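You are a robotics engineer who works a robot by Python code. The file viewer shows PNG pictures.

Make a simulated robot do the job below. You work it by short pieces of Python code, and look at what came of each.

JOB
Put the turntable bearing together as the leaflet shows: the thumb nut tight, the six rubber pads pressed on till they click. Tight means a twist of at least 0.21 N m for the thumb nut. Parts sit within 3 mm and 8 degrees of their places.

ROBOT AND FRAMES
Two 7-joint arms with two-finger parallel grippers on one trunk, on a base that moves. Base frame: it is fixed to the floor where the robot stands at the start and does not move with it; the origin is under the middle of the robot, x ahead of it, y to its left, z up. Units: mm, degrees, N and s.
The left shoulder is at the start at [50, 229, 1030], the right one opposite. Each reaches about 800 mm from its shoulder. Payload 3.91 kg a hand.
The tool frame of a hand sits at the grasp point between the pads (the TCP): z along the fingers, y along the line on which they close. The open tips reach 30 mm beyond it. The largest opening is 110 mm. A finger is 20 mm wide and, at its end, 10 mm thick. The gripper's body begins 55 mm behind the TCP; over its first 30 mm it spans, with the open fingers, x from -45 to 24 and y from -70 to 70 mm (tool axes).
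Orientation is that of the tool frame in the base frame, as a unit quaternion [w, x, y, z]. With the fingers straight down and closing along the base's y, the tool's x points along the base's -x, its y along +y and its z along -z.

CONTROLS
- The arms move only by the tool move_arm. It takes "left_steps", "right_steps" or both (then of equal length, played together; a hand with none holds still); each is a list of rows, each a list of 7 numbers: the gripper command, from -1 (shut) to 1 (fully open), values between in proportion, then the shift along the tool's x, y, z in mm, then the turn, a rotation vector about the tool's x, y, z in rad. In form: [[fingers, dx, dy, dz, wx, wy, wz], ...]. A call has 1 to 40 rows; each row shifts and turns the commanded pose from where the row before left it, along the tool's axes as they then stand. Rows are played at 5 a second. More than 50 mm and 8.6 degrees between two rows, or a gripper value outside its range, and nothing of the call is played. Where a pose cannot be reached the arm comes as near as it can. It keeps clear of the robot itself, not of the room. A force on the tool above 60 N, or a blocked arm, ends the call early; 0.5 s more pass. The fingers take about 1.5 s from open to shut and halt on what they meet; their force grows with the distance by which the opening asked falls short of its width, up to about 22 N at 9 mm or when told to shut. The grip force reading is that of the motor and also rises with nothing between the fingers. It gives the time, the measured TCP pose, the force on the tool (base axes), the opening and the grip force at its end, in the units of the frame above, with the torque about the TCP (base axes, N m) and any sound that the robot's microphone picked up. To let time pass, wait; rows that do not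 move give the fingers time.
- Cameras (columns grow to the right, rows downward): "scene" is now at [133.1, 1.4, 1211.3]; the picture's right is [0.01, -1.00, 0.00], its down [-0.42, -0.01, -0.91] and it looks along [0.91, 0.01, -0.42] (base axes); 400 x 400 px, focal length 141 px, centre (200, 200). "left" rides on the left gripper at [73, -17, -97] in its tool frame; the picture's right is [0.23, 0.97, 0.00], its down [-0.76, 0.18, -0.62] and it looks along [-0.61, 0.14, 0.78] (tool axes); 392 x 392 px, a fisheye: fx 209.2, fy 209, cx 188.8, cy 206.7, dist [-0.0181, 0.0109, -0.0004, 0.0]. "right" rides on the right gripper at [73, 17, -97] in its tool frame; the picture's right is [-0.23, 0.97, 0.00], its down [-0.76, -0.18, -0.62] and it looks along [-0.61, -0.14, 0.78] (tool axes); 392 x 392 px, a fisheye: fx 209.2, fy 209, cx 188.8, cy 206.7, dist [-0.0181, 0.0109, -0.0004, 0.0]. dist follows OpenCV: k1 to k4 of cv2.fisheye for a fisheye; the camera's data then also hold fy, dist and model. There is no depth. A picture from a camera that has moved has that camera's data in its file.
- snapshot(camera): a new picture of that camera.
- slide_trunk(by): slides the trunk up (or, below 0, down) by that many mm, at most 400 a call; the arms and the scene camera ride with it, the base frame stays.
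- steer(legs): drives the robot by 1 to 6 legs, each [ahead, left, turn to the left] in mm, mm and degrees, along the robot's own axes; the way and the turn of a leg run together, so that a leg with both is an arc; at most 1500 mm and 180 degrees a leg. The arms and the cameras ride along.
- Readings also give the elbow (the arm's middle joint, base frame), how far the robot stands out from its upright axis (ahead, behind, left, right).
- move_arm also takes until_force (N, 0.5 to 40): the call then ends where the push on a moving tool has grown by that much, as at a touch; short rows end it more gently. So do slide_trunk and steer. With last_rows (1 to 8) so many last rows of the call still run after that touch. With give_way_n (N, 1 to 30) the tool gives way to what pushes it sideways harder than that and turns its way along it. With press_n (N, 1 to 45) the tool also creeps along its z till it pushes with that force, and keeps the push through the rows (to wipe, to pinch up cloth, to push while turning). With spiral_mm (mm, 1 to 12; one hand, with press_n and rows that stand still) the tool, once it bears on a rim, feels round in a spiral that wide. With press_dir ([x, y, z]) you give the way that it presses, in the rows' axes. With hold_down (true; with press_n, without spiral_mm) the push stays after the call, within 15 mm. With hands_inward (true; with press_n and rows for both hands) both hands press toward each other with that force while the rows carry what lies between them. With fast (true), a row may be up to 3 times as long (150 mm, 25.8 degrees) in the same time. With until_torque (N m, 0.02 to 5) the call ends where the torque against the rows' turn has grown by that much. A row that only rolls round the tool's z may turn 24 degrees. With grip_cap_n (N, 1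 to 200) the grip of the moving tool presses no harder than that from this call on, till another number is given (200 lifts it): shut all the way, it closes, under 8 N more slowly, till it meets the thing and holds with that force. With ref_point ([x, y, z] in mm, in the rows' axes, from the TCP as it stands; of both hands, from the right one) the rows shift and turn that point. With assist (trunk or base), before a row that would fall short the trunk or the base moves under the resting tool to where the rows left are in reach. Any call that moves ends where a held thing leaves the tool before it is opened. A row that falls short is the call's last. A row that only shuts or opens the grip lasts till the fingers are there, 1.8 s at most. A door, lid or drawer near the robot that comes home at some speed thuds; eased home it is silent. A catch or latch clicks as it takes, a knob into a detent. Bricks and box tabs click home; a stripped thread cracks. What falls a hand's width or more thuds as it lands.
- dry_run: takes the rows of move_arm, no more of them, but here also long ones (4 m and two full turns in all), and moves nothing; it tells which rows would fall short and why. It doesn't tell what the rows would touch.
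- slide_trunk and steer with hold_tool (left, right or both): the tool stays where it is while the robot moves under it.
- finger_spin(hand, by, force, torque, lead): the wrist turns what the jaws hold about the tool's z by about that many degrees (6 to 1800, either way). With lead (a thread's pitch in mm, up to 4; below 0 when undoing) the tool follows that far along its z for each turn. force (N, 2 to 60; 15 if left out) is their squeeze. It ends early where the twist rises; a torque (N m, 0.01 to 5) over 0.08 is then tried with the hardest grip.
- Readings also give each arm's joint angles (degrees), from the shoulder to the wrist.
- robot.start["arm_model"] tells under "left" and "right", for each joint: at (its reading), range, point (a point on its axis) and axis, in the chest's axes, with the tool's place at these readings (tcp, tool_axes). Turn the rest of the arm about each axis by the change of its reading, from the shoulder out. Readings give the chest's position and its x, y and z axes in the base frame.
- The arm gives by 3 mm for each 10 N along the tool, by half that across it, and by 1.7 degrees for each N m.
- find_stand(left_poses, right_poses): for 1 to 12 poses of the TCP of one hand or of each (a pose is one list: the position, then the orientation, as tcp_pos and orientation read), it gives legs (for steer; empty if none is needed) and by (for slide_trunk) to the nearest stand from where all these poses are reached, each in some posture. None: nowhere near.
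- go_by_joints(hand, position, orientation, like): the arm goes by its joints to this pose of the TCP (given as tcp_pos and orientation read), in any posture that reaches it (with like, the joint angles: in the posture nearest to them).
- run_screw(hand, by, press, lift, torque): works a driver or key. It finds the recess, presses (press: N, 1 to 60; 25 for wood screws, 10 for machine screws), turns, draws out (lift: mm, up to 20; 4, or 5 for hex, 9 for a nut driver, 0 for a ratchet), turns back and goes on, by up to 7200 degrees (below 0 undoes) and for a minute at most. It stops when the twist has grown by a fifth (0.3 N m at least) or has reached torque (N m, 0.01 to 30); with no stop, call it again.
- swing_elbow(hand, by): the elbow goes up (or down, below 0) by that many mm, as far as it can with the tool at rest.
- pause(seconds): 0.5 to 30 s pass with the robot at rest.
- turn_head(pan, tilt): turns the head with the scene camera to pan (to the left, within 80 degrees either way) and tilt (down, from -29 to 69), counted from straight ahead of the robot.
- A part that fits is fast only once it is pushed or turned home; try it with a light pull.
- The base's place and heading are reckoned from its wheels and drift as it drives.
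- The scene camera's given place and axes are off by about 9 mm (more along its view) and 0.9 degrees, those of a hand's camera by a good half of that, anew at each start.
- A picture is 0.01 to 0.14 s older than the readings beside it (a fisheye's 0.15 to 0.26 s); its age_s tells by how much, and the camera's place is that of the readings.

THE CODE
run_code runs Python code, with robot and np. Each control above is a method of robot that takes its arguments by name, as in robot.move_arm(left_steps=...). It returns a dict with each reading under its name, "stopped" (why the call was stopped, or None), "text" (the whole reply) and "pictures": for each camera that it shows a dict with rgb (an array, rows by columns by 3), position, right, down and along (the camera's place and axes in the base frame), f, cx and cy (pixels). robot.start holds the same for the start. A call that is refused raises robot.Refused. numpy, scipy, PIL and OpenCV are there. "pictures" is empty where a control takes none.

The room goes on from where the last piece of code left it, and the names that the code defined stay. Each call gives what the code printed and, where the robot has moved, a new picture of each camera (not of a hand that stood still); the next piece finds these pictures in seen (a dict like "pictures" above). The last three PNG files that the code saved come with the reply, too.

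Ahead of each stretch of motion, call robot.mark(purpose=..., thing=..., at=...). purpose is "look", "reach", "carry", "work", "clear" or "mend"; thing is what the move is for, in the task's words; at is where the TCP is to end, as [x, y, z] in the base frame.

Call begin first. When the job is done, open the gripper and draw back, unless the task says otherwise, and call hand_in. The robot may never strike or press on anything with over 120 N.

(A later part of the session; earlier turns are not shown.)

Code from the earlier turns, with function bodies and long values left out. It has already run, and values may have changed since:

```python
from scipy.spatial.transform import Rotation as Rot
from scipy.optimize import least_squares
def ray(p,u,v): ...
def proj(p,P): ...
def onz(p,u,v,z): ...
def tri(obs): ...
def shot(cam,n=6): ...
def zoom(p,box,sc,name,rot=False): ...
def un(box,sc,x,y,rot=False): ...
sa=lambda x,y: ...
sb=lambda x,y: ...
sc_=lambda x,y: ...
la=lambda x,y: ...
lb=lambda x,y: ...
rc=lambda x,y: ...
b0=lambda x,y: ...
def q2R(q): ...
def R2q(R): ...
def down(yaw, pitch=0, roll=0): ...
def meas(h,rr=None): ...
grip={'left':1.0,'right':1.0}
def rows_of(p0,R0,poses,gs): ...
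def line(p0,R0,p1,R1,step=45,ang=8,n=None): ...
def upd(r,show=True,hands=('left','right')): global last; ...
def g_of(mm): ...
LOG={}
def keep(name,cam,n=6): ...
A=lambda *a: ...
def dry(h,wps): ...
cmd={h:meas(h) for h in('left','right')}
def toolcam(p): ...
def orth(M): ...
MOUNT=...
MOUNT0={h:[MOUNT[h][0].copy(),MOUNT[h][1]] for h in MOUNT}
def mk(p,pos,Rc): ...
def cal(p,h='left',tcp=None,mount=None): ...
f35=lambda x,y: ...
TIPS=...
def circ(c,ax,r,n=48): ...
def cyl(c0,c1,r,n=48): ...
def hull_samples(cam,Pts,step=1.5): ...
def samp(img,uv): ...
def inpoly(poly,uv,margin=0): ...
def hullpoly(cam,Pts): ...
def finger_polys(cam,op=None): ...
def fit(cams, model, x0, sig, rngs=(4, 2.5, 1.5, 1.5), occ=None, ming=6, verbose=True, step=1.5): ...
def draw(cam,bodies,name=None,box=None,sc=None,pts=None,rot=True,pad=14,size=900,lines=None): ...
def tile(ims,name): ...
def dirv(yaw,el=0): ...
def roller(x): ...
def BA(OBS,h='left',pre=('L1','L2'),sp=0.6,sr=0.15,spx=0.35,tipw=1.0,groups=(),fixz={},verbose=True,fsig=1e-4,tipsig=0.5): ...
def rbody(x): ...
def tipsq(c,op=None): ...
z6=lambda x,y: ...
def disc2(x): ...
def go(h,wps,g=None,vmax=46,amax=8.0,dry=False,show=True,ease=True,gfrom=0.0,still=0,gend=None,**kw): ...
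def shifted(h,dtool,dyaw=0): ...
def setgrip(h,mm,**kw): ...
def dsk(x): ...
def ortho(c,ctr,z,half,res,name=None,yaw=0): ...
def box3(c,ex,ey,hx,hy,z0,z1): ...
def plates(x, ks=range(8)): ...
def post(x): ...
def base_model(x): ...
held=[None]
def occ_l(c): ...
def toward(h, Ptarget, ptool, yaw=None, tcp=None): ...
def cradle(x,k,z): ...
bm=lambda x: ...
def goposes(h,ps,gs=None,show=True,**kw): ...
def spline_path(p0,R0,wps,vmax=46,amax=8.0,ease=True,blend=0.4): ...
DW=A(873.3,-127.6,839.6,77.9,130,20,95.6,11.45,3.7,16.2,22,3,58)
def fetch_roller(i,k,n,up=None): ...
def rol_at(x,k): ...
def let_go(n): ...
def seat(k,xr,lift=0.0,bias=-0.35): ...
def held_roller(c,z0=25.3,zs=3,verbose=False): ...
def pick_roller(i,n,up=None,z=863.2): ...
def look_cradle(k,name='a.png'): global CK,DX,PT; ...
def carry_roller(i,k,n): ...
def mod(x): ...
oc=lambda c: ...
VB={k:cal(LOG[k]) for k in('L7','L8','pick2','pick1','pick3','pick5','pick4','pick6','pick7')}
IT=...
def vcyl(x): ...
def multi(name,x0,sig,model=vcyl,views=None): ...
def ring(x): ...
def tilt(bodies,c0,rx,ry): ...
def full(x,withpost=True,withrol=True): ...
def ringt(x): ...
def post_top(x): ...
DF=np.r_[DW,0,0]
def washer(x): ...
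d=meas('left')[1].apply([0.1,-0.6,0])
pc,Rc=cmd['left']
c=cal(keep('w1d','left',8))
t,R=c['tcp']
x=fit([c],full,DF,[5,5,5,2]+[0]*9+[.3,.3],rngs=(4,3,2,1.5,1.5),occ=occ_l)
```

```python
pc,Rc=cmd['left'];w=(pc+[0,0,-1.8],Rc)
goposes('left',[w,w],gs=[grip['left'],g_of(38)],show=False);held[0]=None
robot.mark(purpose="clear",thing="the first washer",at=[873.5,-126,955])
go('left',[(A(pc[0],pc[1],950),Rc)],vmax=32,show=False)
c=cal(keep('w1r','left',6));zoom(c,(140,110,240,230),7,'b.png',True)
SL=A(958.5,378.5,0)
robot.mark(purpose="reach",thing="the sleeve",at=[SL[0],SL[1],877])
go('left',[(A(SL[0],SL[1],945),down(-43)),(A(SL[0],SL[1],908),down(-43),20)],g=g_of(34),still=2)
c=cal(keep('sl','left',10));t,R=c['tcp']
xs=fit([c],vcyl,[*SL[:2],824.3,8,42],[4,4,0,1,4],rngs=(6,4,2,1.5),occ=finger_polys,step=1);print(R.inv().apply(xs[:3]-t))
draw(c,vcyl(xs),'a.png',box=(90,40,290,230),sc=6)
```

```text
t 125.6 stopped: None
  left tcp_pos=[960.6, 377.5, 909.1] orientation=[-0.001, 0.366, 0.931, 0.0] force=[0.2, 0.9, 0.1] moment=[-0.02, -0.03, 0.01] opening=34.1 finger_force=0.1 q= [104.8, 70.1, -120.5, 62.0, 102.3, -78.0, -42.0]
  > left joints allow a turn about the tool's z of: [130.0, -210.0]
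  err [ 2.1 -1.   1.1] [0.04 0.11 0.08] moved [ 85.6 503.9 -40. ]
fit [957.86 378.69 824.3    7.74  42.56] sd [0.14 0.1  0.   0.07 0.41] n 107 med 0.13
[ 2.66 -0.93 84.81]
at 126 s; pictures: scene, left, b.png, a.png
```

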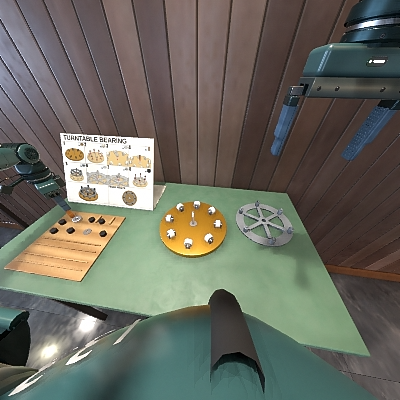

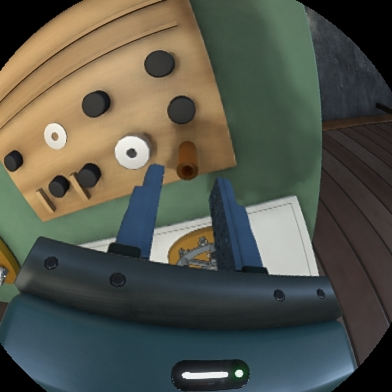

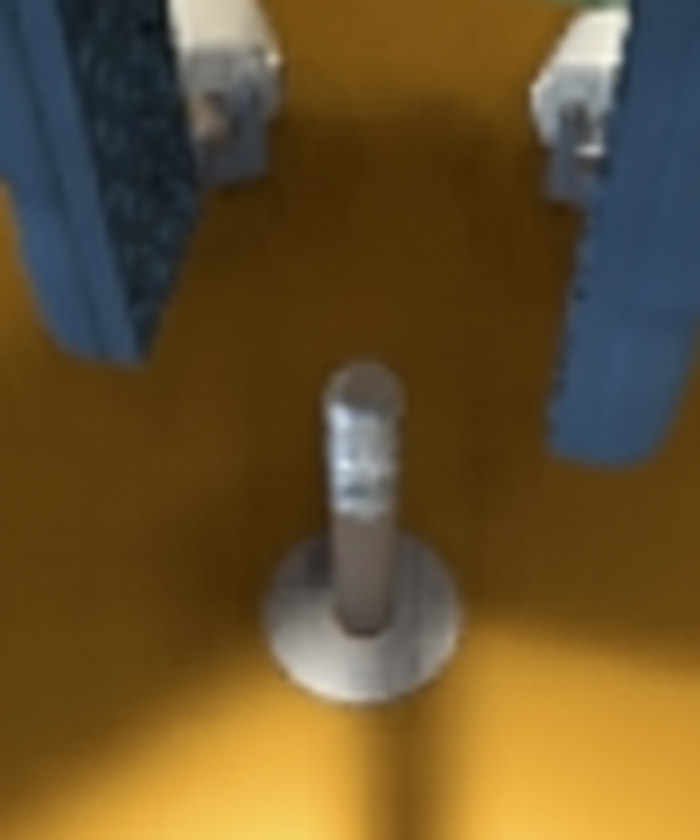

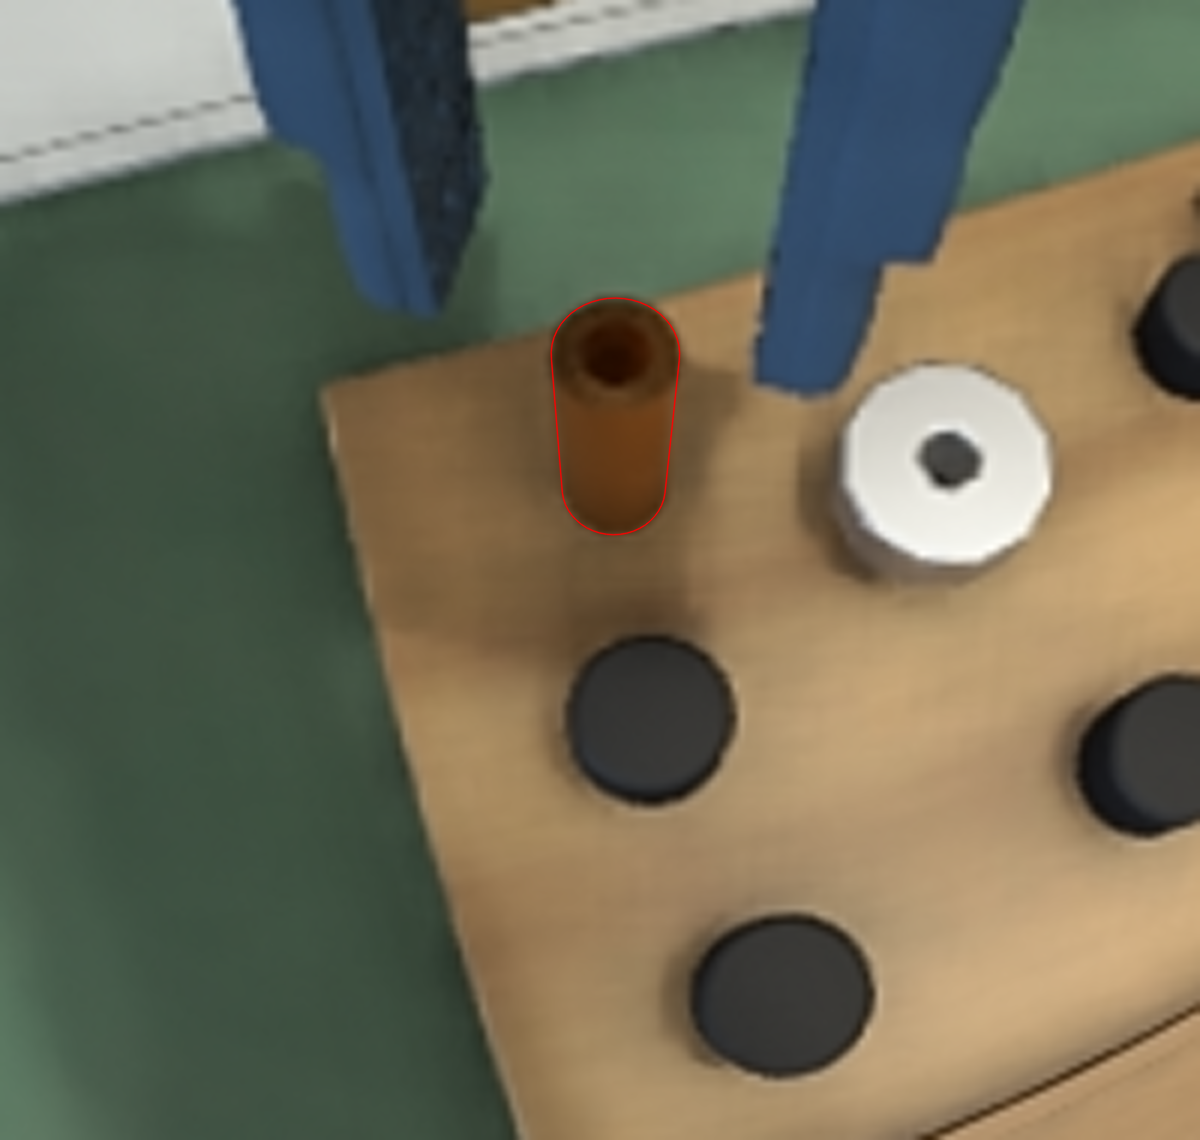

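```python
VB['sl']=c
w=shifted('left',[2.6,-1.3,31.5])
go('left',[w],vmax=16,gend=g_of(5))
c=cal(keep('slg','left',10));t,R=c['tcp'];VB['slg']=c
xs=fit([c],vcyl,[*(t+R.apply([0,0.4,53.3]))[:2],824.3,7.8,42.5],[4,4,2,0,0],rngs=(4,2,1.5),occ=finger_polys,step=1);print(R.inv().apply(xs[:3]-t))
xf=fit([c],vcyl,[*IT['pE'][:2],824.3,11,12.5],[4,4,4,0,0],rngs=(4,2,1.5),occ=finger_polys,step=1)
xf=fit([VB['sl']],vcyl,[*IT['pE'][:2],824.3,11,12.5],[4,4,4,0,0],rngs=(4,2,1.5),occ=finger_polys,step=1)
draw(c,vcyl(xs),'a.png',box=(140,130,240,230),sc=9)
```

```text
t 127.4 stopped: None
  left tcp_pos=[957.6, 379.4, 877.3] orientation=[-0.001, 0.365, 0.931, 0.0] force=[0.1, 0.3, -0.3] moment=[0.01, 0.0, -0.01] opening=14.6 finger_force=21.8 q= [99.9, 69.7, -120.3, 61.3, 103.5, -73.5, -42.5]
  > left joints allow a turn about the tool's z of: [130.0, -210.0]
  err [1.95 0.06 0.79] [0.04 0.11 0.18] moved [ -3.    1.9 -31.8]
fit [957.47 379.88 825.58   7.8   42.5 ] sd [0.24 0.16 0.42 0.   0.  ] n 49 med 0.15
[ 0.32  0.3  51.72]
fit [922.22 393.95 825.24  11.    12.5 ] sd [0.09 0.07 0.34 0.   0.  ] n 114 med 0.16
fit [922.58 393.15 824.59  11.    12.5 ] sd [0.11 0.1  0.56 0.   0.  ] n 94 med 0.15
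at 127 s; pictures: scene, left, a.png
```

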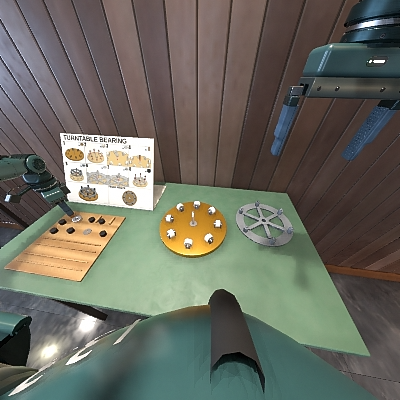

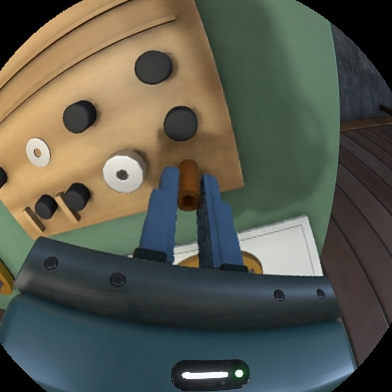

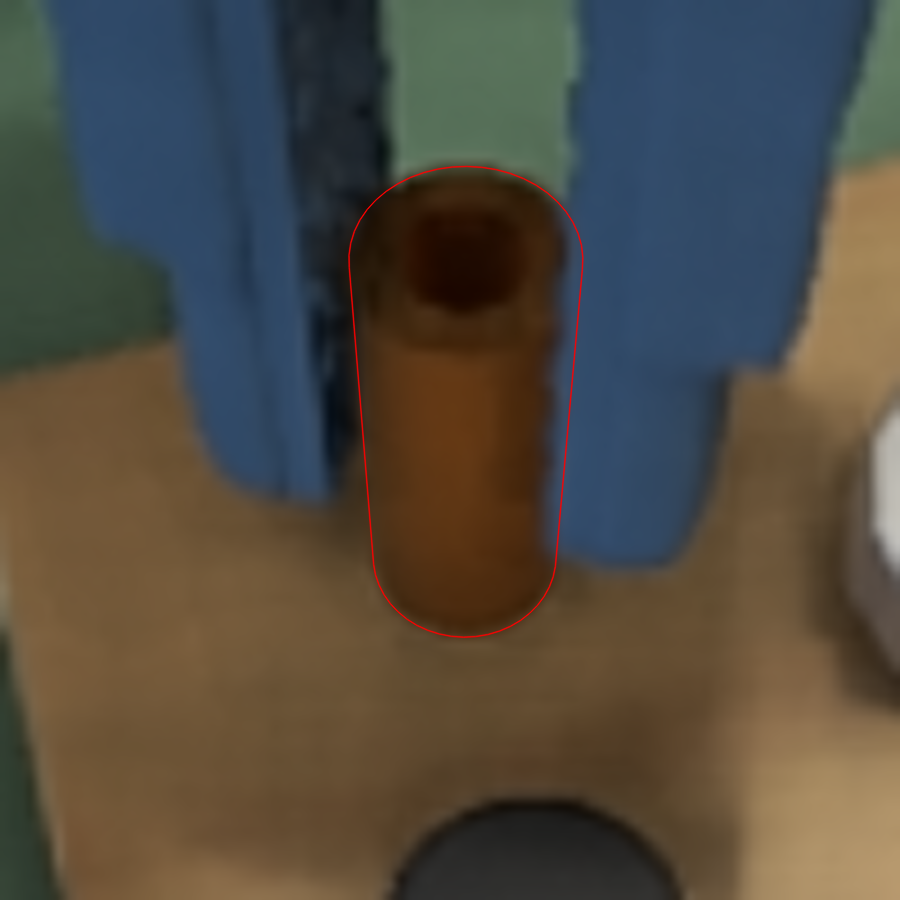

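```python
cmd['left']=(cmd['left'][0]+[1,-0.4,1],cmd['left'][1])
CP=A(874.3,-126.5,904)
robot.mark(purpose="carry",thing="the sleeve onto the post",at=[CP[0],CP[1],894])
pc,Rc=cmd['left']
go('left',[(A(pc[0],pc[1],960),Rc,35),(A(CP[0],CP[1],990),down(-43)),(A(CP[0],CP[1],963),down(-43),15)],still=2)
c=cal(keep('slh','left',12));t,R=c['tcp']
def tube(x):
    ax=R.apply([np.radians(x[5]),np.radians(x[6]),-1]);ax/=np.linalg.norm(ax);top=x[:3]+ax*x[4]
    return [(cyl(x[:3],top,x[3]),[]),(circ(top,ax,x[7],24),[])]
xs=fit([c],tube,[*(t+R.apply([0.1,0.3,52.3])),7.85,42.3,0,0,4.5],[2,2,0.7,0.1,0.5,0.7,0.3,.5],rngs=(3,2,1.5,1.2),occ=finger_polys,step=1);print('foot',R.inv().apply(xs[:3]-t))
held[0]=[cyl([0,0,10],[0,0,52.5],8.3)]
x=fit([c],full,DF,[5,5,5,2]+[0]*9+[.3,.3],rngs=(4,3,2,1.5,1.5),occ=occ_l);print('post top',post_top(x),'in tool',R.inv().apply(post_top(x)-t))
draw(c,full(x)+tube(xs),'a.png',box=(150,125,230,220),sc=10)
```

```text
t 131.3 stopped: None
  left tcp_pos=[874.6, -124.8, 964.4] orientation=[-0.001, 0.365, 0.931, 0.001] force=[-0.1, -0.6, 0.0] moment=[0.0, -0.01, 0.0] opening=14.6 finger_force=21.0 q= [107.4, 23.4, -110.3, 92.8, 105.8, -76.5, 33.5]
  > left joints allow a turn about the tool's z of: [200.0, -150.0]
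  err [0.3 1.7 1.4] [0.15 0.06 0.18] moved [ -83.  -504.2   87.1]
fit [ 875.02 -124.33  912.22    7.88   42.3     0.08    0.04    4.7 ] sd [0.32 0.21 0.64 0.09 0.39 0.46 0.24 0.17] n 78 med 0.15
foot [-0.12  0.57 52.18]
fit [ 875.46 -124.71  839.33   77.95  130.     20.     95.6    11.45    3.7    16.2    22.      4.     66.     -0.23   -0.47] sd [0.05 0.05 0.08 0.03 0.   0.   0.   0.   0.   0.   0.   0.   0.   0.06 0.07] n 685 med 0.31
post top [ 874.92 -124.45  905.32] in tool [-0.15  0.41 59.08]
at 131 s; pictures: scene, left, a.png
```

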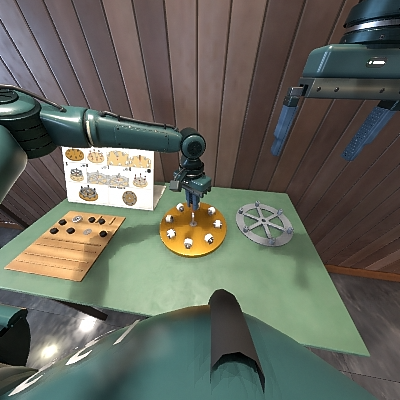

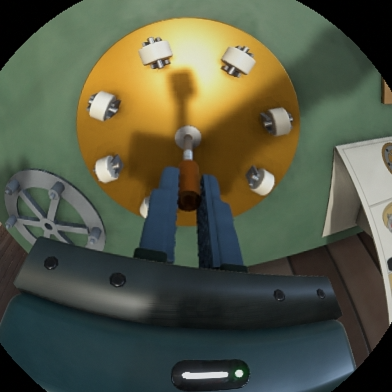

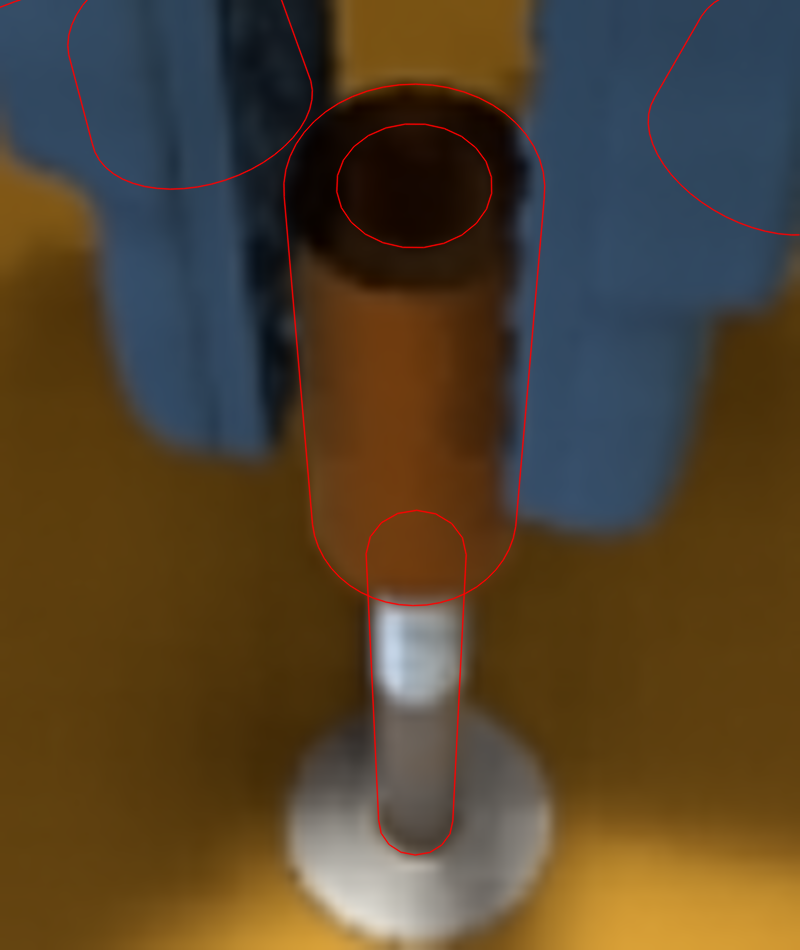

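```python
pc,Rc=cmd['left'];d=meas('left')[1].apply([-0.1,-0.1,0])
zs=[2.5,5,7,9,11.5,15,19.5,24,28,31.5,35,39.5,44.5,49.5,54.5,59.5,64,67.5,69.5]
goposes('left',[(pc+d+[0,0,-z],Rc) for z in zs],until_force=7)
c=cal(keep('sld','left',8));t,R=c['tcp']
x=fit([c],lambda x:full(x,False),DF,[5,5,5,2]+[0]*9+[.3,.3],rngs=(4,3,2,1.5,1.5),occ=occ_l);print('disc centre in tool',R.inv().apply(x[:3]-t))
zoom(c,(140,130,240,260),7,'a.png',True)
```

```text
t 135.4 stopped: None
  left tcp_pos=[874.8, -125.9, 892.4] orientation=[-0.002, 0.365, 0.931, 0.0] force=[-0.3, 0.8, -1.2] moment=[0.01, -0.04, 0.0] opening=14.6 finger_force=21.8 q= [100.6, 22.0, -114.3, 91.9, 99.9, -69.7, 34.8]
  > left joints allow a turn about the tool's z of: [200.0, -140.0]
  err [ 0.49  0.74 -1.1 ] [0.08 0.21 0.18] moved [  0.2  -1.1 -72. ]
fit [ 874.93 -125.87  835.5    78.03  130.     20.     95.6    11.45    3.7    16.2    22.      4.     66.     -0.09   -0.18] sd [0.03 0.04 0.05 0.02 0.   0.   0.   0.   0.   0.   0.   0.   0.   0.03 0.05] n 780 med 0.37
disc centre in tool [-0.29  0.19 56.9 ]
at 135 s; pictures: scene, left, a.png
```

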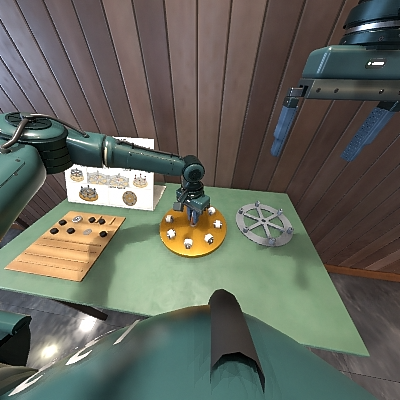

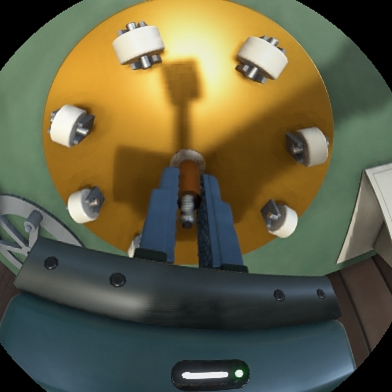

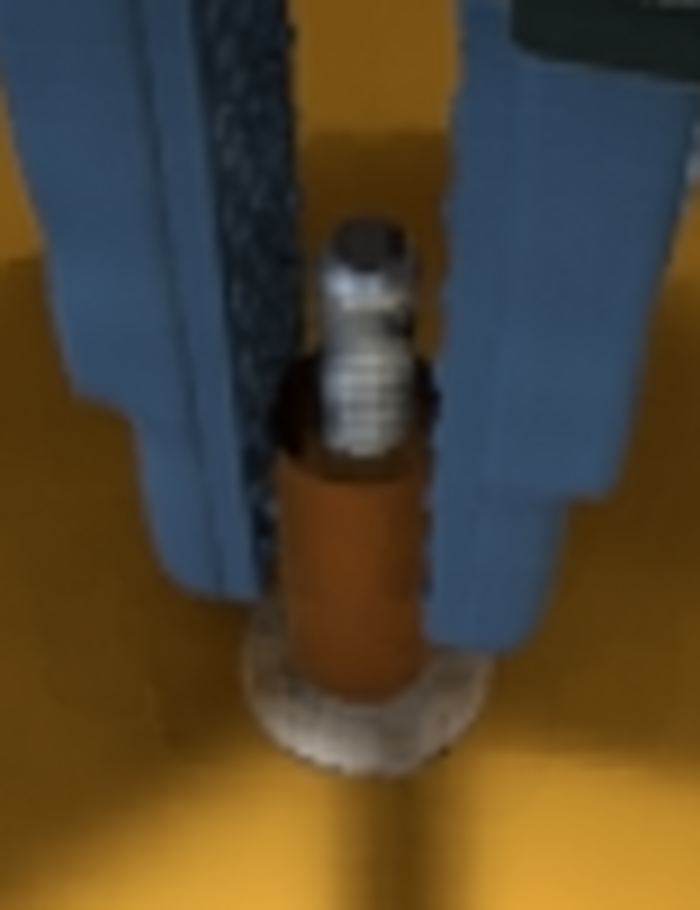

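```python
cR=cal(keep('R4','right',10),'right',tcp=meas('right'))
zoom(cR,(125,108,235,212),10,'a.png',True)
zoom(cal(LOG['seat3']),(265,165,392,290),8,'b.png',True)
zoom(cal(LOG['cr5']),(0,155,135,260),8,'c.png',True)
```

```text
at 135 s; pictures: a.png, b.png, c.png
```

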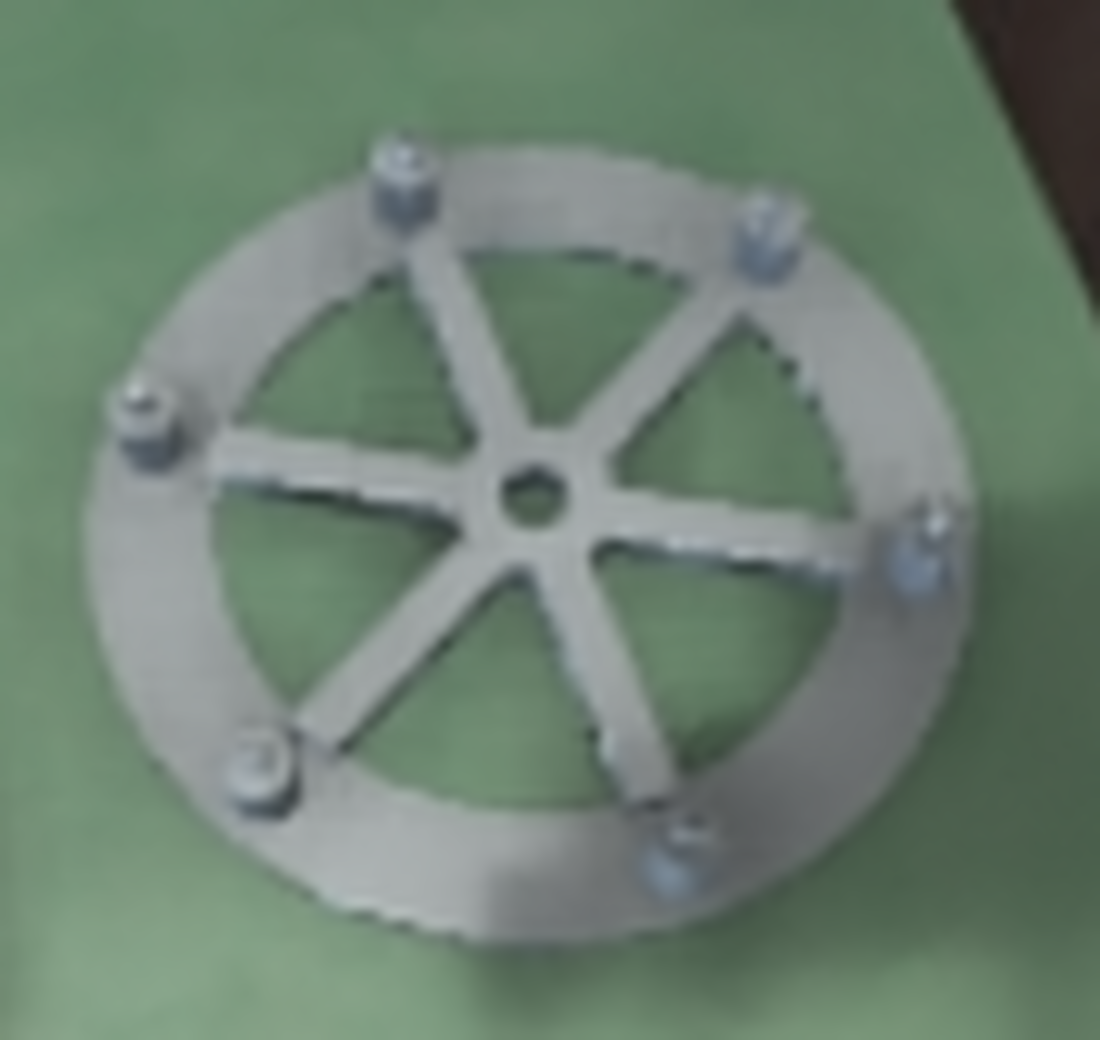

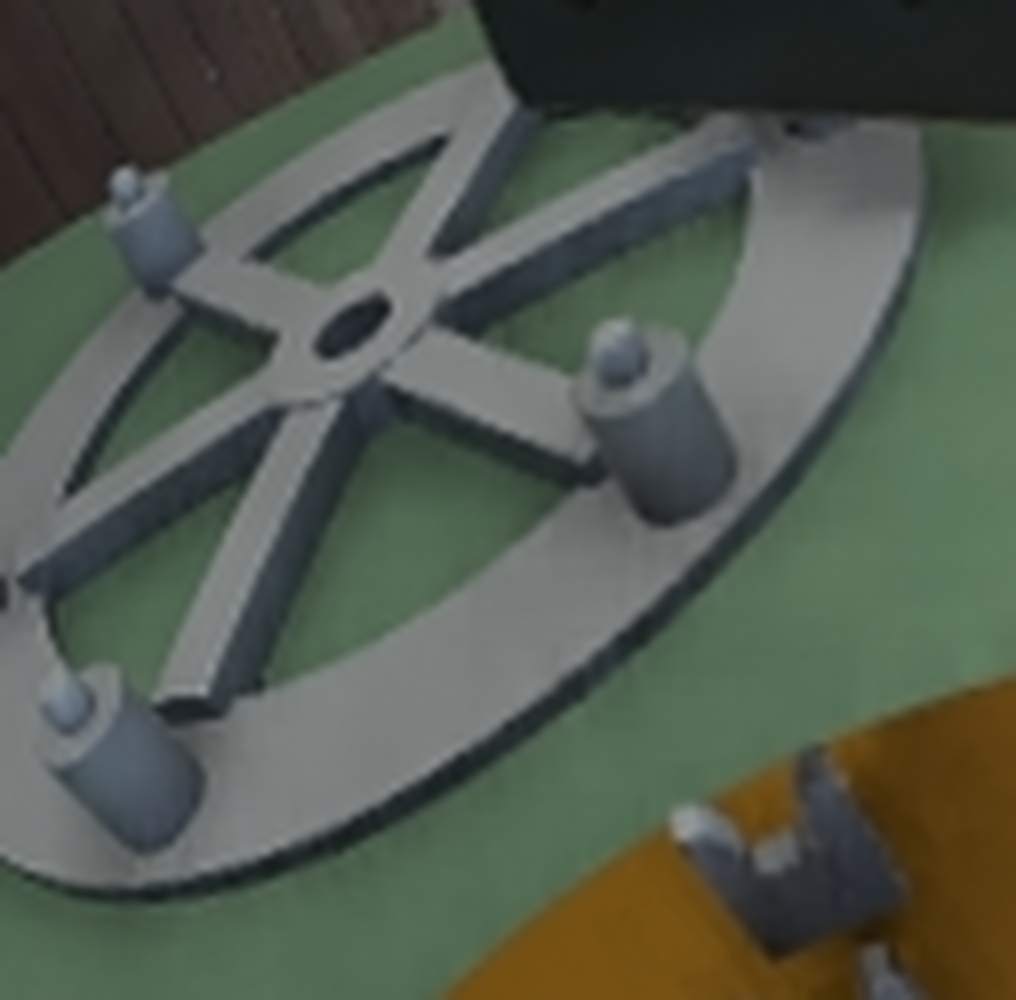

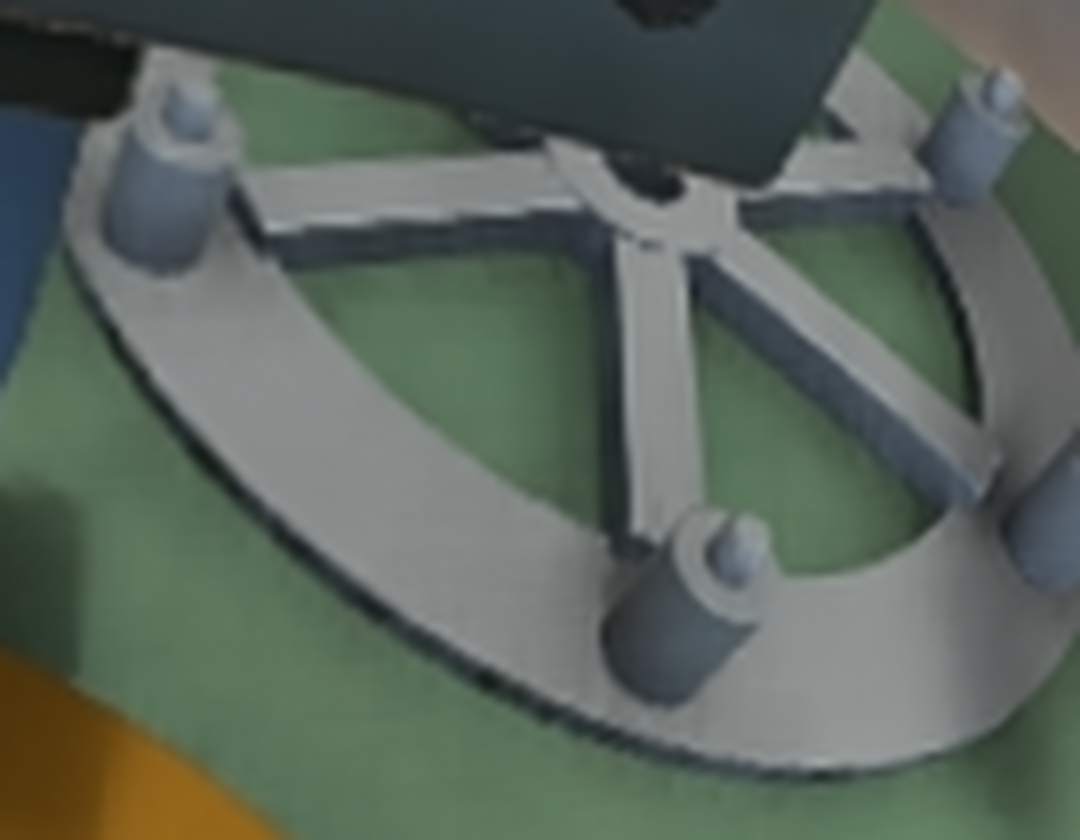

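```python
def wheel(x,parts='rspt'):
    # 0-2 centre (underside), 3 theta, 4 Rout, 5 Rin, 6 ring t, 7 spoke w, 8 spoke h, 9 post R, 10 post r, 11 post top, 12 stud r, 13 stud top, 14 bore r, 15 hub h, 16 spoke end, 17,18 tilt
    c0=np.array(x[:3]);Z=A(0,0,1);B=[]
    ps=[c0+x[9]*dirv(x[3]+60*k) for k in range(6)]
    posts=[cyl(p_+Z*x[6],p_+Z*x[11],x[10],24) for p_ in ps];studs=[cyl(p_+Z*x[11],p_+Z*x[13],x[12],12) for p_ in ps]
    spk=[box3(c0+(18+x[16])/2*dirv(x[3]+60*k),dirv(x[3]+60*k),dirv(x[3]+60*k+90),(x[16]-18)/2,x[7]/2,c0[2],c0[2]+x[8]) for k in range(6)]
    hub=cyl(c0,c0+Z*x[15],24,24)
    if 'r' in parts: B+=[(cyl(c0,c0+Z*x[6],x[4],96),posts+studs),(circ(c0+Z*x[6]/2,Z,x[5],96),posts+studs+spk)]
    if 's' in parts: B+=[(spk[k],[hub,posts[k],cyl(ps[k],ps[k]+Z*x[8],26,12)]+[spk[(k+1)%6],spk[k-1]]) for k in range(6)]
    if 'p' in parts: B+=[(posts[k],[studs[k]]) for k in range(6)]
    if 't' in parts: B+=[(studs[k],[]) for k in range(6)]
    B.append((circ(c0+Z*x[15],Z,x[14],24),[]))
    return tilt(B,c0,x[17],x[18])
ra=lambda x,y:un((125,108,235,212),10,x,y,True)
hub=onz(cR,*ra(534,493),830);pp=[onz(cR,*ra(*q),832) for q in((407,200),(768,255),(920,560),(675,870),(264,790),(150,440))]
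print(hub,[(np.linalg.norm((q-hub)[:2]).round(1),np.degrees(np.arctan2(*(q-hub)[1::-1])).round(1)) for q in pp])
zoom(cR,(255,140,315,200),16,'a.png',True);zoom(cR,(80,175,140,235),16,'b.png',True)
```

```text
[ 878.58 -415.59  830.  ] [(np.float64(93.2), np.float64(-4.3)), (np.float64(94.0), np.float64(-67.6)), (np.float64(97.5), np.float64(-127.7)), (np.float64(103.8), np.float64(172.3)), (np.float64(101.7), np.float64(116.4)), (np.float64(97.6), np.float64(57.4))]
at 135 s; pictures: a.png, b.png
```

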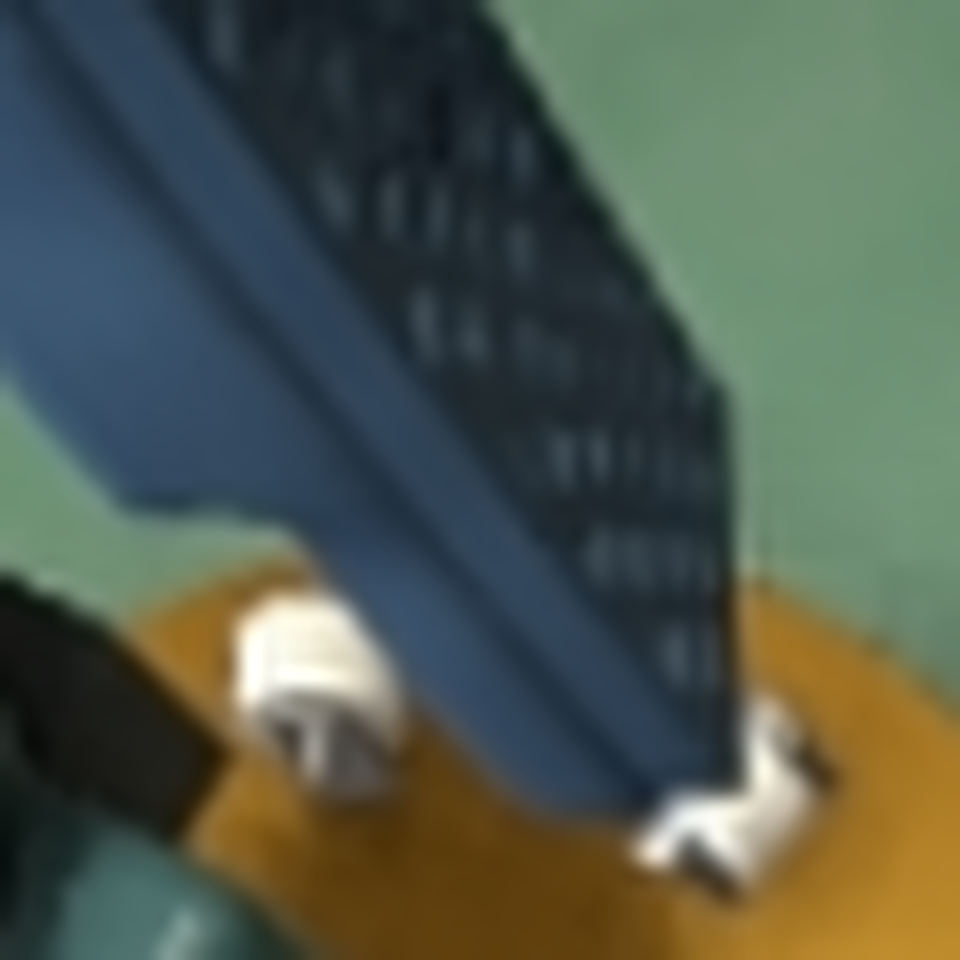

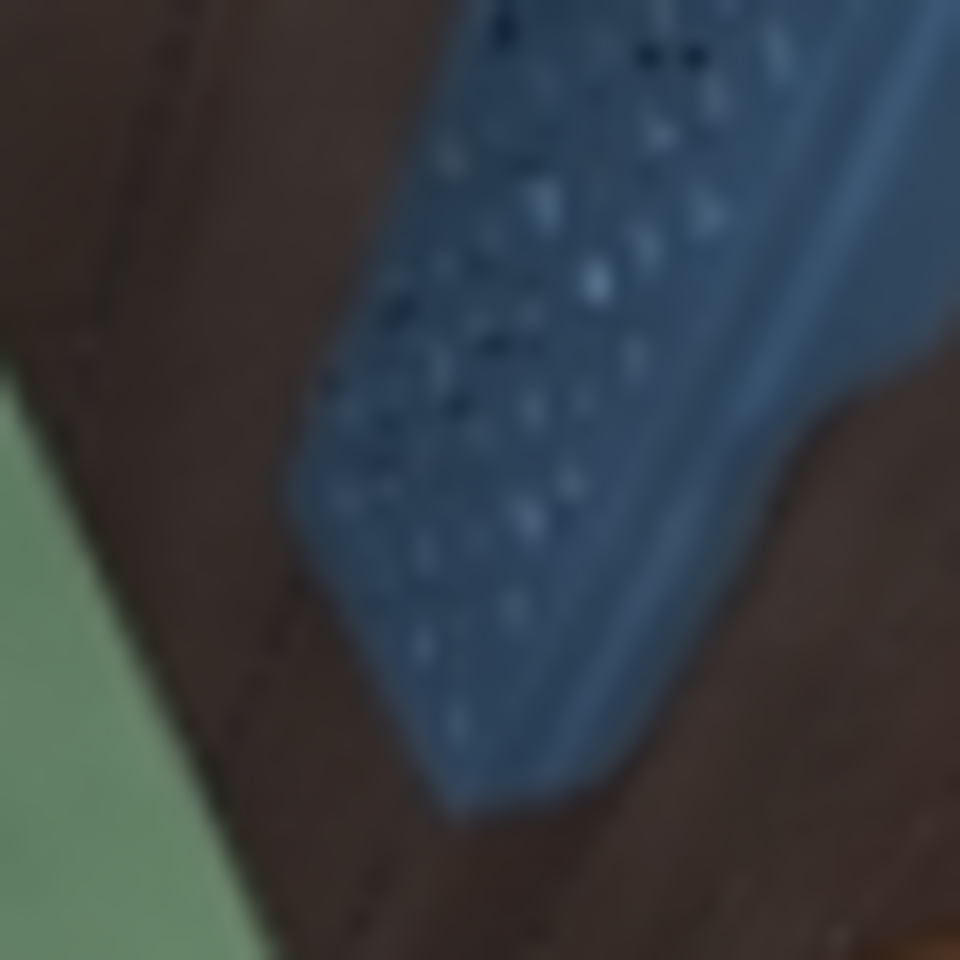

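```python
TIPS['right']=[((-10,54.9,30),un((255,140,315,200),16,725,385,True)),((10,54.9,30),un((255,140,315,200),16,745,790,True)),
 ((-10,-54.9,30),un((80,175,140,235),16,283,500,True)),((10,-54.9,30),un((80,175,140,235),16,455,828,True))]
DW[:4]=[874.1,-126.1,837.9,77.9];DF=np.r_[DW,0,0]
c3=cal(LOG['R3'],'right',tcp=LOG['R3']['tcp'],mount=MOUNT0['right'])
x=fit([c3],base_model,DW,[8,8,8,2]+[0]*9,rngs=(5,3,2,1.5),occ=finger_polys)
cp=lambda x:np.array([cradle(x,k,10) for k in range(8)])
CTRL=[(LOG['R3']['tcp'],cp(DW),proj(c3,cp(x)))]
def mountfit(h,CTRL):
    def res(z):
        m=[MOUNT0[h][0]+z[:3],Rot.from_rotvec(np.radians(z[3:6]))*MOUNT0[h][1]]
        c=cal(LOG['R3'],h,(np.zeros(3),Rot.identity()),m)
        o=[(proj(c,A(*P))-uv)/0.5 for P,uv in TIPS[h]]+[z[:3]/3.5,z[3:6]/0.4]
        for j,((t,R),P,uv) in enumerate(CTRL):
            d=z[6+6*j:12+6*j];c=cal(LOG['R3'],h,(t+d[:3],Rot.from_rotvec(np.radians(d[3:]))*R),m)
            o+=[((proj(c,P)-uv)/0.4).ravel(),d[:3]/1.3,d[3:]/0.2]
        return np.concatenate(o)
    sol=least_squares(res,np.zeros(6+6*len(CTRL)));z=sol.x
    print('mount',z[:6],'sd',np.sqrt(np.diag(np.linalg.inv(sol.jac.T@sol.jac)))[:6],'views',z[6:],'tips',sol.fun[:8]*.5)
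    return [MOUNT0[h][0]+z[:3],Rot.from_rotvec(np.radians(z[3:6]))*MOUNT0[h][1]]
MOUNT['right']=mountfit('right',CTRL)
cR=cal(LOG['R4'],'right')
WX=A(878,-417,818.2,-5.5,113,82,4,13,12,98,9,27,3.2,35,8.5,12,85,0,0)
WX=fit([cR],wheel,WX,[5,5,0,3,3,3,0,1,0,3,0,0,0,0,0,0,0,0,0],rngs=(4,3,2,1.5),occ=finger_polys)
vs=[cal(LOG[k]) for k in('seat3','cr3','cr5','w1h','slh')]
held[0]=[cyl([-7.5,0,23],[7.5,0,23],15)]
WX2=fit(vs+[cR],wheel,WX,[5,5,1,3,3,3,1,1,3,3,1,3,1,3,1,3,3,0,0],rngs=(4,3,2,1.5,1.5),occ=lambda c:occ_l(c)+[hullpoly(c,dsk([874,-126,838,131,20])[0][0])])
tile([draw(vs[0],wheel(WX2),box=(265,165,392,290),sc=6),draw(cR,wheel(WX2),box=(125,108,235,212),sc=7)],'a.png')
draw(vs[2],wheel(WX2),'b.png',box=(0,155,135,260),sc=8)
```

```text
fit [ 872.07 -122.92  837.45   78.19  130.     20.     95.6    11.45    3.7    16.2    22.      4.     66.  ] sd [0.2  0.22 0.43 0.1  0.   0.   0.   0.   0.   0.   0.   0.   0.  ] n 405 med 0.29
mount [-2.73 -1.66  5.62 -0.17 -0.11  0.1 ] sd [0.59 0.67 0.52 0.21 0.24 0.17] views [-0.57 -0.63  1.2   0.06 -0.02 -0.07] tips [-0.41  0.11  0.02 -0.22  0.26  0.54  0.22 -0.45]
fit [ 879.73 -415.7   818.2    -5.49  111.64   80.39    4.      9.78   12.     97.09    9.     27.      3.2    35.      8.5    12.     85.      0.      0.  ] sd [0.1  0.09 0.   0.1  0.11 0.14 0.   0.27 0.   0.26 0.   0.   0.   0.   0.   0.   0.   0.   0.  ] n 518 med 0.23
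code21:66: RuntimeWarning: invalid value encountered in sqrt
  sd=np.zeros(len(x));sd[fr]=np.sqrt(np.diag(np.linalg.pinv(sol.jac.T@sol.jac)))
fit [ 878.55 -414.96  823.69   -5.79  111.88   79.67    0.      8.81    7.54   97.64    8.99   20.74    2.92   27.91    8.3     6.88   85.61    0.      0.  ] sd [ 0.  0.  0.  0.  0.  0.  0. nan nan  0.  0.  0. nan  0. nan nan nan  0.  0.] n 2350 med 0.28
at 135 s; pictures: a.png, b.png
```

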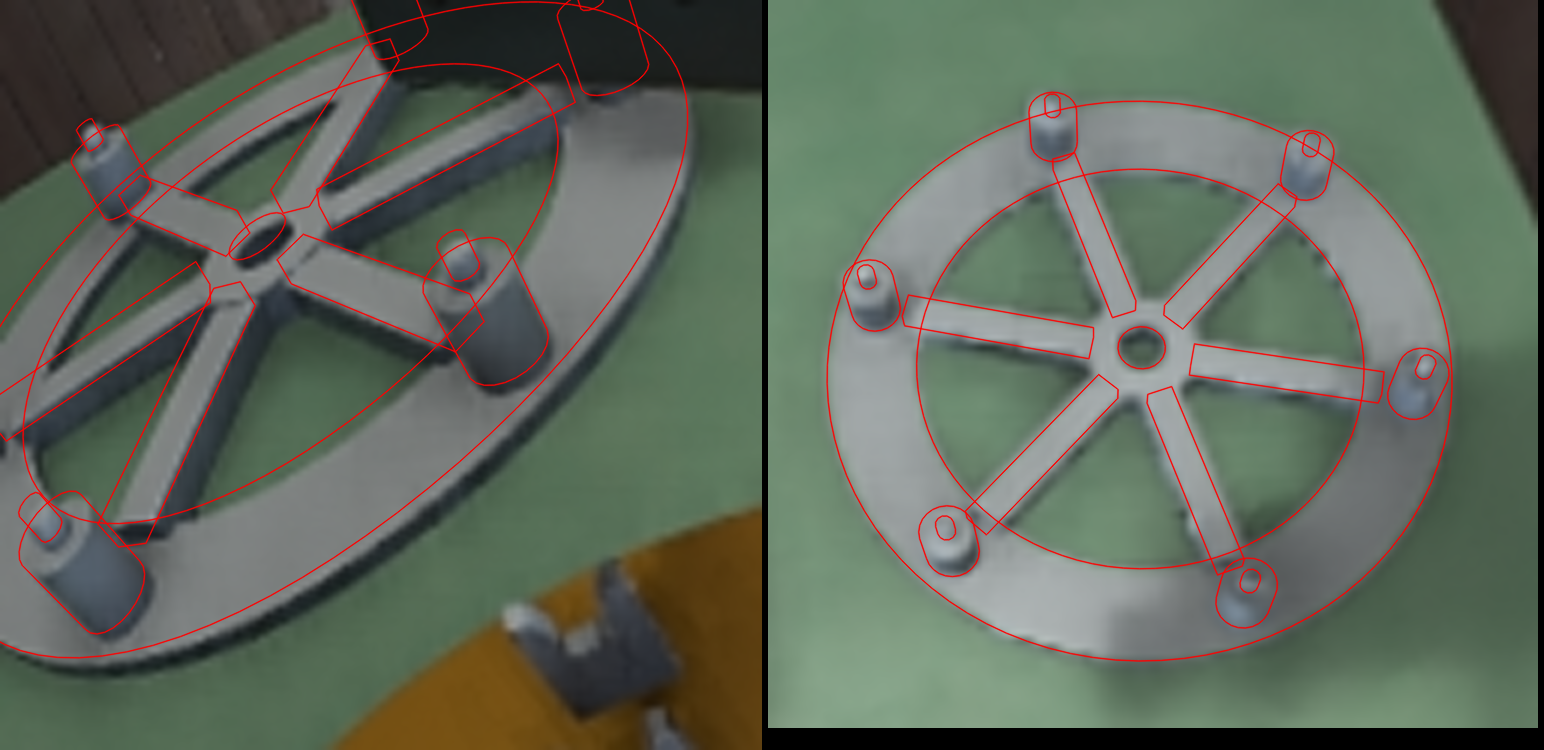

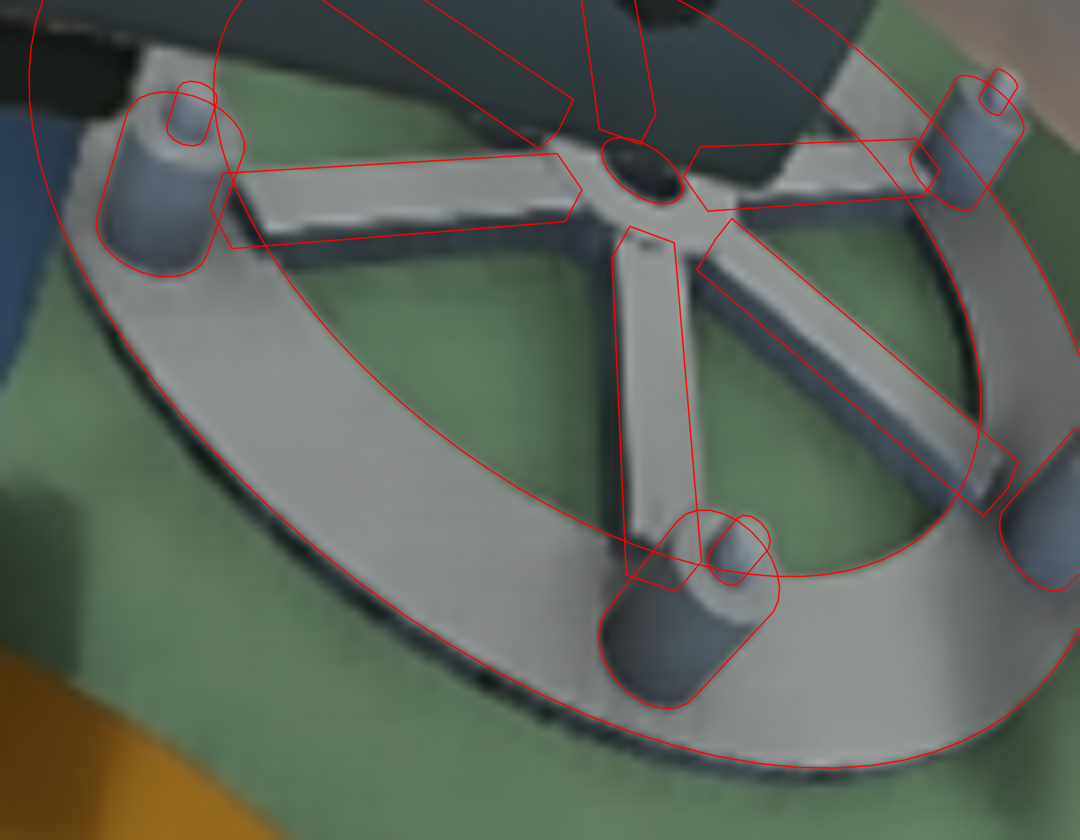

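```python
def go2(L_,R_,gl=None,gr=None,still=0,dry=False,delayR=0,delayL=0,**kw):
    PL=[cmd['left']]*delayL+spline_path(*cmd['left'],L_);PR=[cmd['right']]*delayR+spline_path(*cmd['right'],R_)
    n=max(len(PL),len(PR))+still
    PL+=[PL[-1]]*(n-len(PL));PR+=[PR[-1]]*(n-len(PR))
    gl=grip['left'] if gl is None else gl;gr=grip['right'] if gr is None else gr
    rl=rows_of(*cmd['left'],PL,[gl]*n);rr=rows_of(*cmd['right'],PR,[gr]*n)
    if dry: print(n,robot.dry_run(left_steps=rl,right_steps=rr)['text']);return
    r=upd(robot.move_arm(left_steps=rl,right_steps=rr,**kw));grip.update(left=gl,right=gr)
    for h,P in(('left',PL),('right',PR)):
        cmd[h]=P[-1] if not r['stopped'] else meas(h);print('  err',h,meas(h)[0]-P[-1][0])
WX=A(879.3,-415.4,818.5,-5.7,112,80,4.5,12,12,97.5,9,26,3,33,8.4,12,84,0,0)
cmd['right']=(np.mean([LOG[k]['tcp'][0] for k in('R2','R3','R4')],0),LOG['R4']['tcp'][1]);print([LOG[k]['tcp'][0] for k in('R2','R3','R4')])
pc,Rc=cmd['left'];WF=A(874,277.5,0)
Lw=[(A(pc[0],pc[1],965),Rc,30),(A(WF[0],WF[1],935),down(-12)),(A(WF[0],WF[1],882),down(-12),22)]
Rw=[(A(WX[0],WX[1],960),down(-5.7)),(A(WX[0],WX[1],895),down(-5.7),25)]
go2(Lw,Rw,dry=True)
dry('right',[(A(879,-415,900),down(-5.7)),(A(879,-415,850),down(-5.7)),(A(879,-415,955),down(-5.7)),(A(874,-126,955),down(17.9)),(A(874,-126,900),down(17.9))])
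```

```text
[array([ 744.9, -335.8, 1202.3]), array([ 744. , -334.8, 1202. ]), array([ 744.2, -333.5, 1202. ])]
15 every row is in reach
right hand would fall short: row 4, 5 (row 4: the arm would meet the other arm; short by 95.0 mm and 8.0 degrees; the last pose is in reach with the trunk moved by -300.0 mm; with assist the robot looks for a place from which the rows are in reach)
at 135 s; pictures: scene
```

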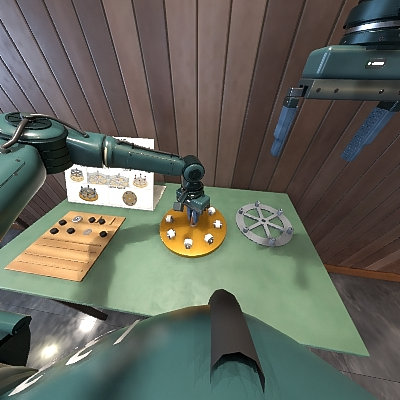

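```python
pc,Rc=cmd['left'];w=(pc+[0,0,-2.0],Rc)
goposes('left',[w,w],gs=[grip['left'],g_of(37)],show=False);held[0]=None
robot.mark(purpose="reach",thing="the spoked wheel (the left hand clears toward the second washer)",at=[WX[0],WX[1],850])
go2(Lw,Rw,gr=g_of(80),still=2)
cR=cal(keep('R5','right',10),'right');t,R=cR['tcp']
x=fit([cR],wheel,WX,[5,5,4,3]+[0]*15,rngs=(5,3,2,1.5),occ=finger_polys);print(R.inv().apply(x[:3]-t))
draw(cR,wheel(x),'a.png',box=(20,0,370,280),sc=4,lines=tipsq(cR))
```

```text
t 139.8 stopped: None
  left tcp_pos=[875.4, 277.9, 883.1] orientation=[0.002, 0.107, 0.994, 0.001] force=[-0.3, -0.3, 0.4] moment=[-0.02, 0.02, 0.01] opening=36.6 finger_force=0.1 q= [107.2, 82.9, -121.3, 99.6, 89.4, -75.4, 15.5]
  right tcp_pos=[880.1, -415.1, 896.6] orientation=[-0.001, 0.049, 0.999, 0.0] force=[-0.1, 0.4, 0.1] moment=[0.01, 0.02, 0.01] opening=80.0 finger_force=0.0 q= [90.3, 36.2, -100.2, 80.7, -88.1, 80.1, -141.7]
  > left joints allow a turn about the tool's z of: [180.0, -150.0]
  > right joints allow a turn about the tool's z of: [310.0, -30.0]
  err left [1.4 0.4 1.1]
  err right [0.8 0.3 1.6]
fit [ 879.17 -416.26  818.11   -5.47  112.     80.      4.5    12.     12.     97.5     9.     26.      3.     33.      8.4    12.     84.      0.      0.  ] sd [0.02 0.03 0.04 0.02 0.   0.   0.   0.   0.   0.   0.   0.   0.   0.   0.   0.   0.   0.   0.  ] n 1241 med 0.3
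[ 0.66 -1.24 78.49]
at 140 s; pictures: scene, right, left, a.png
```

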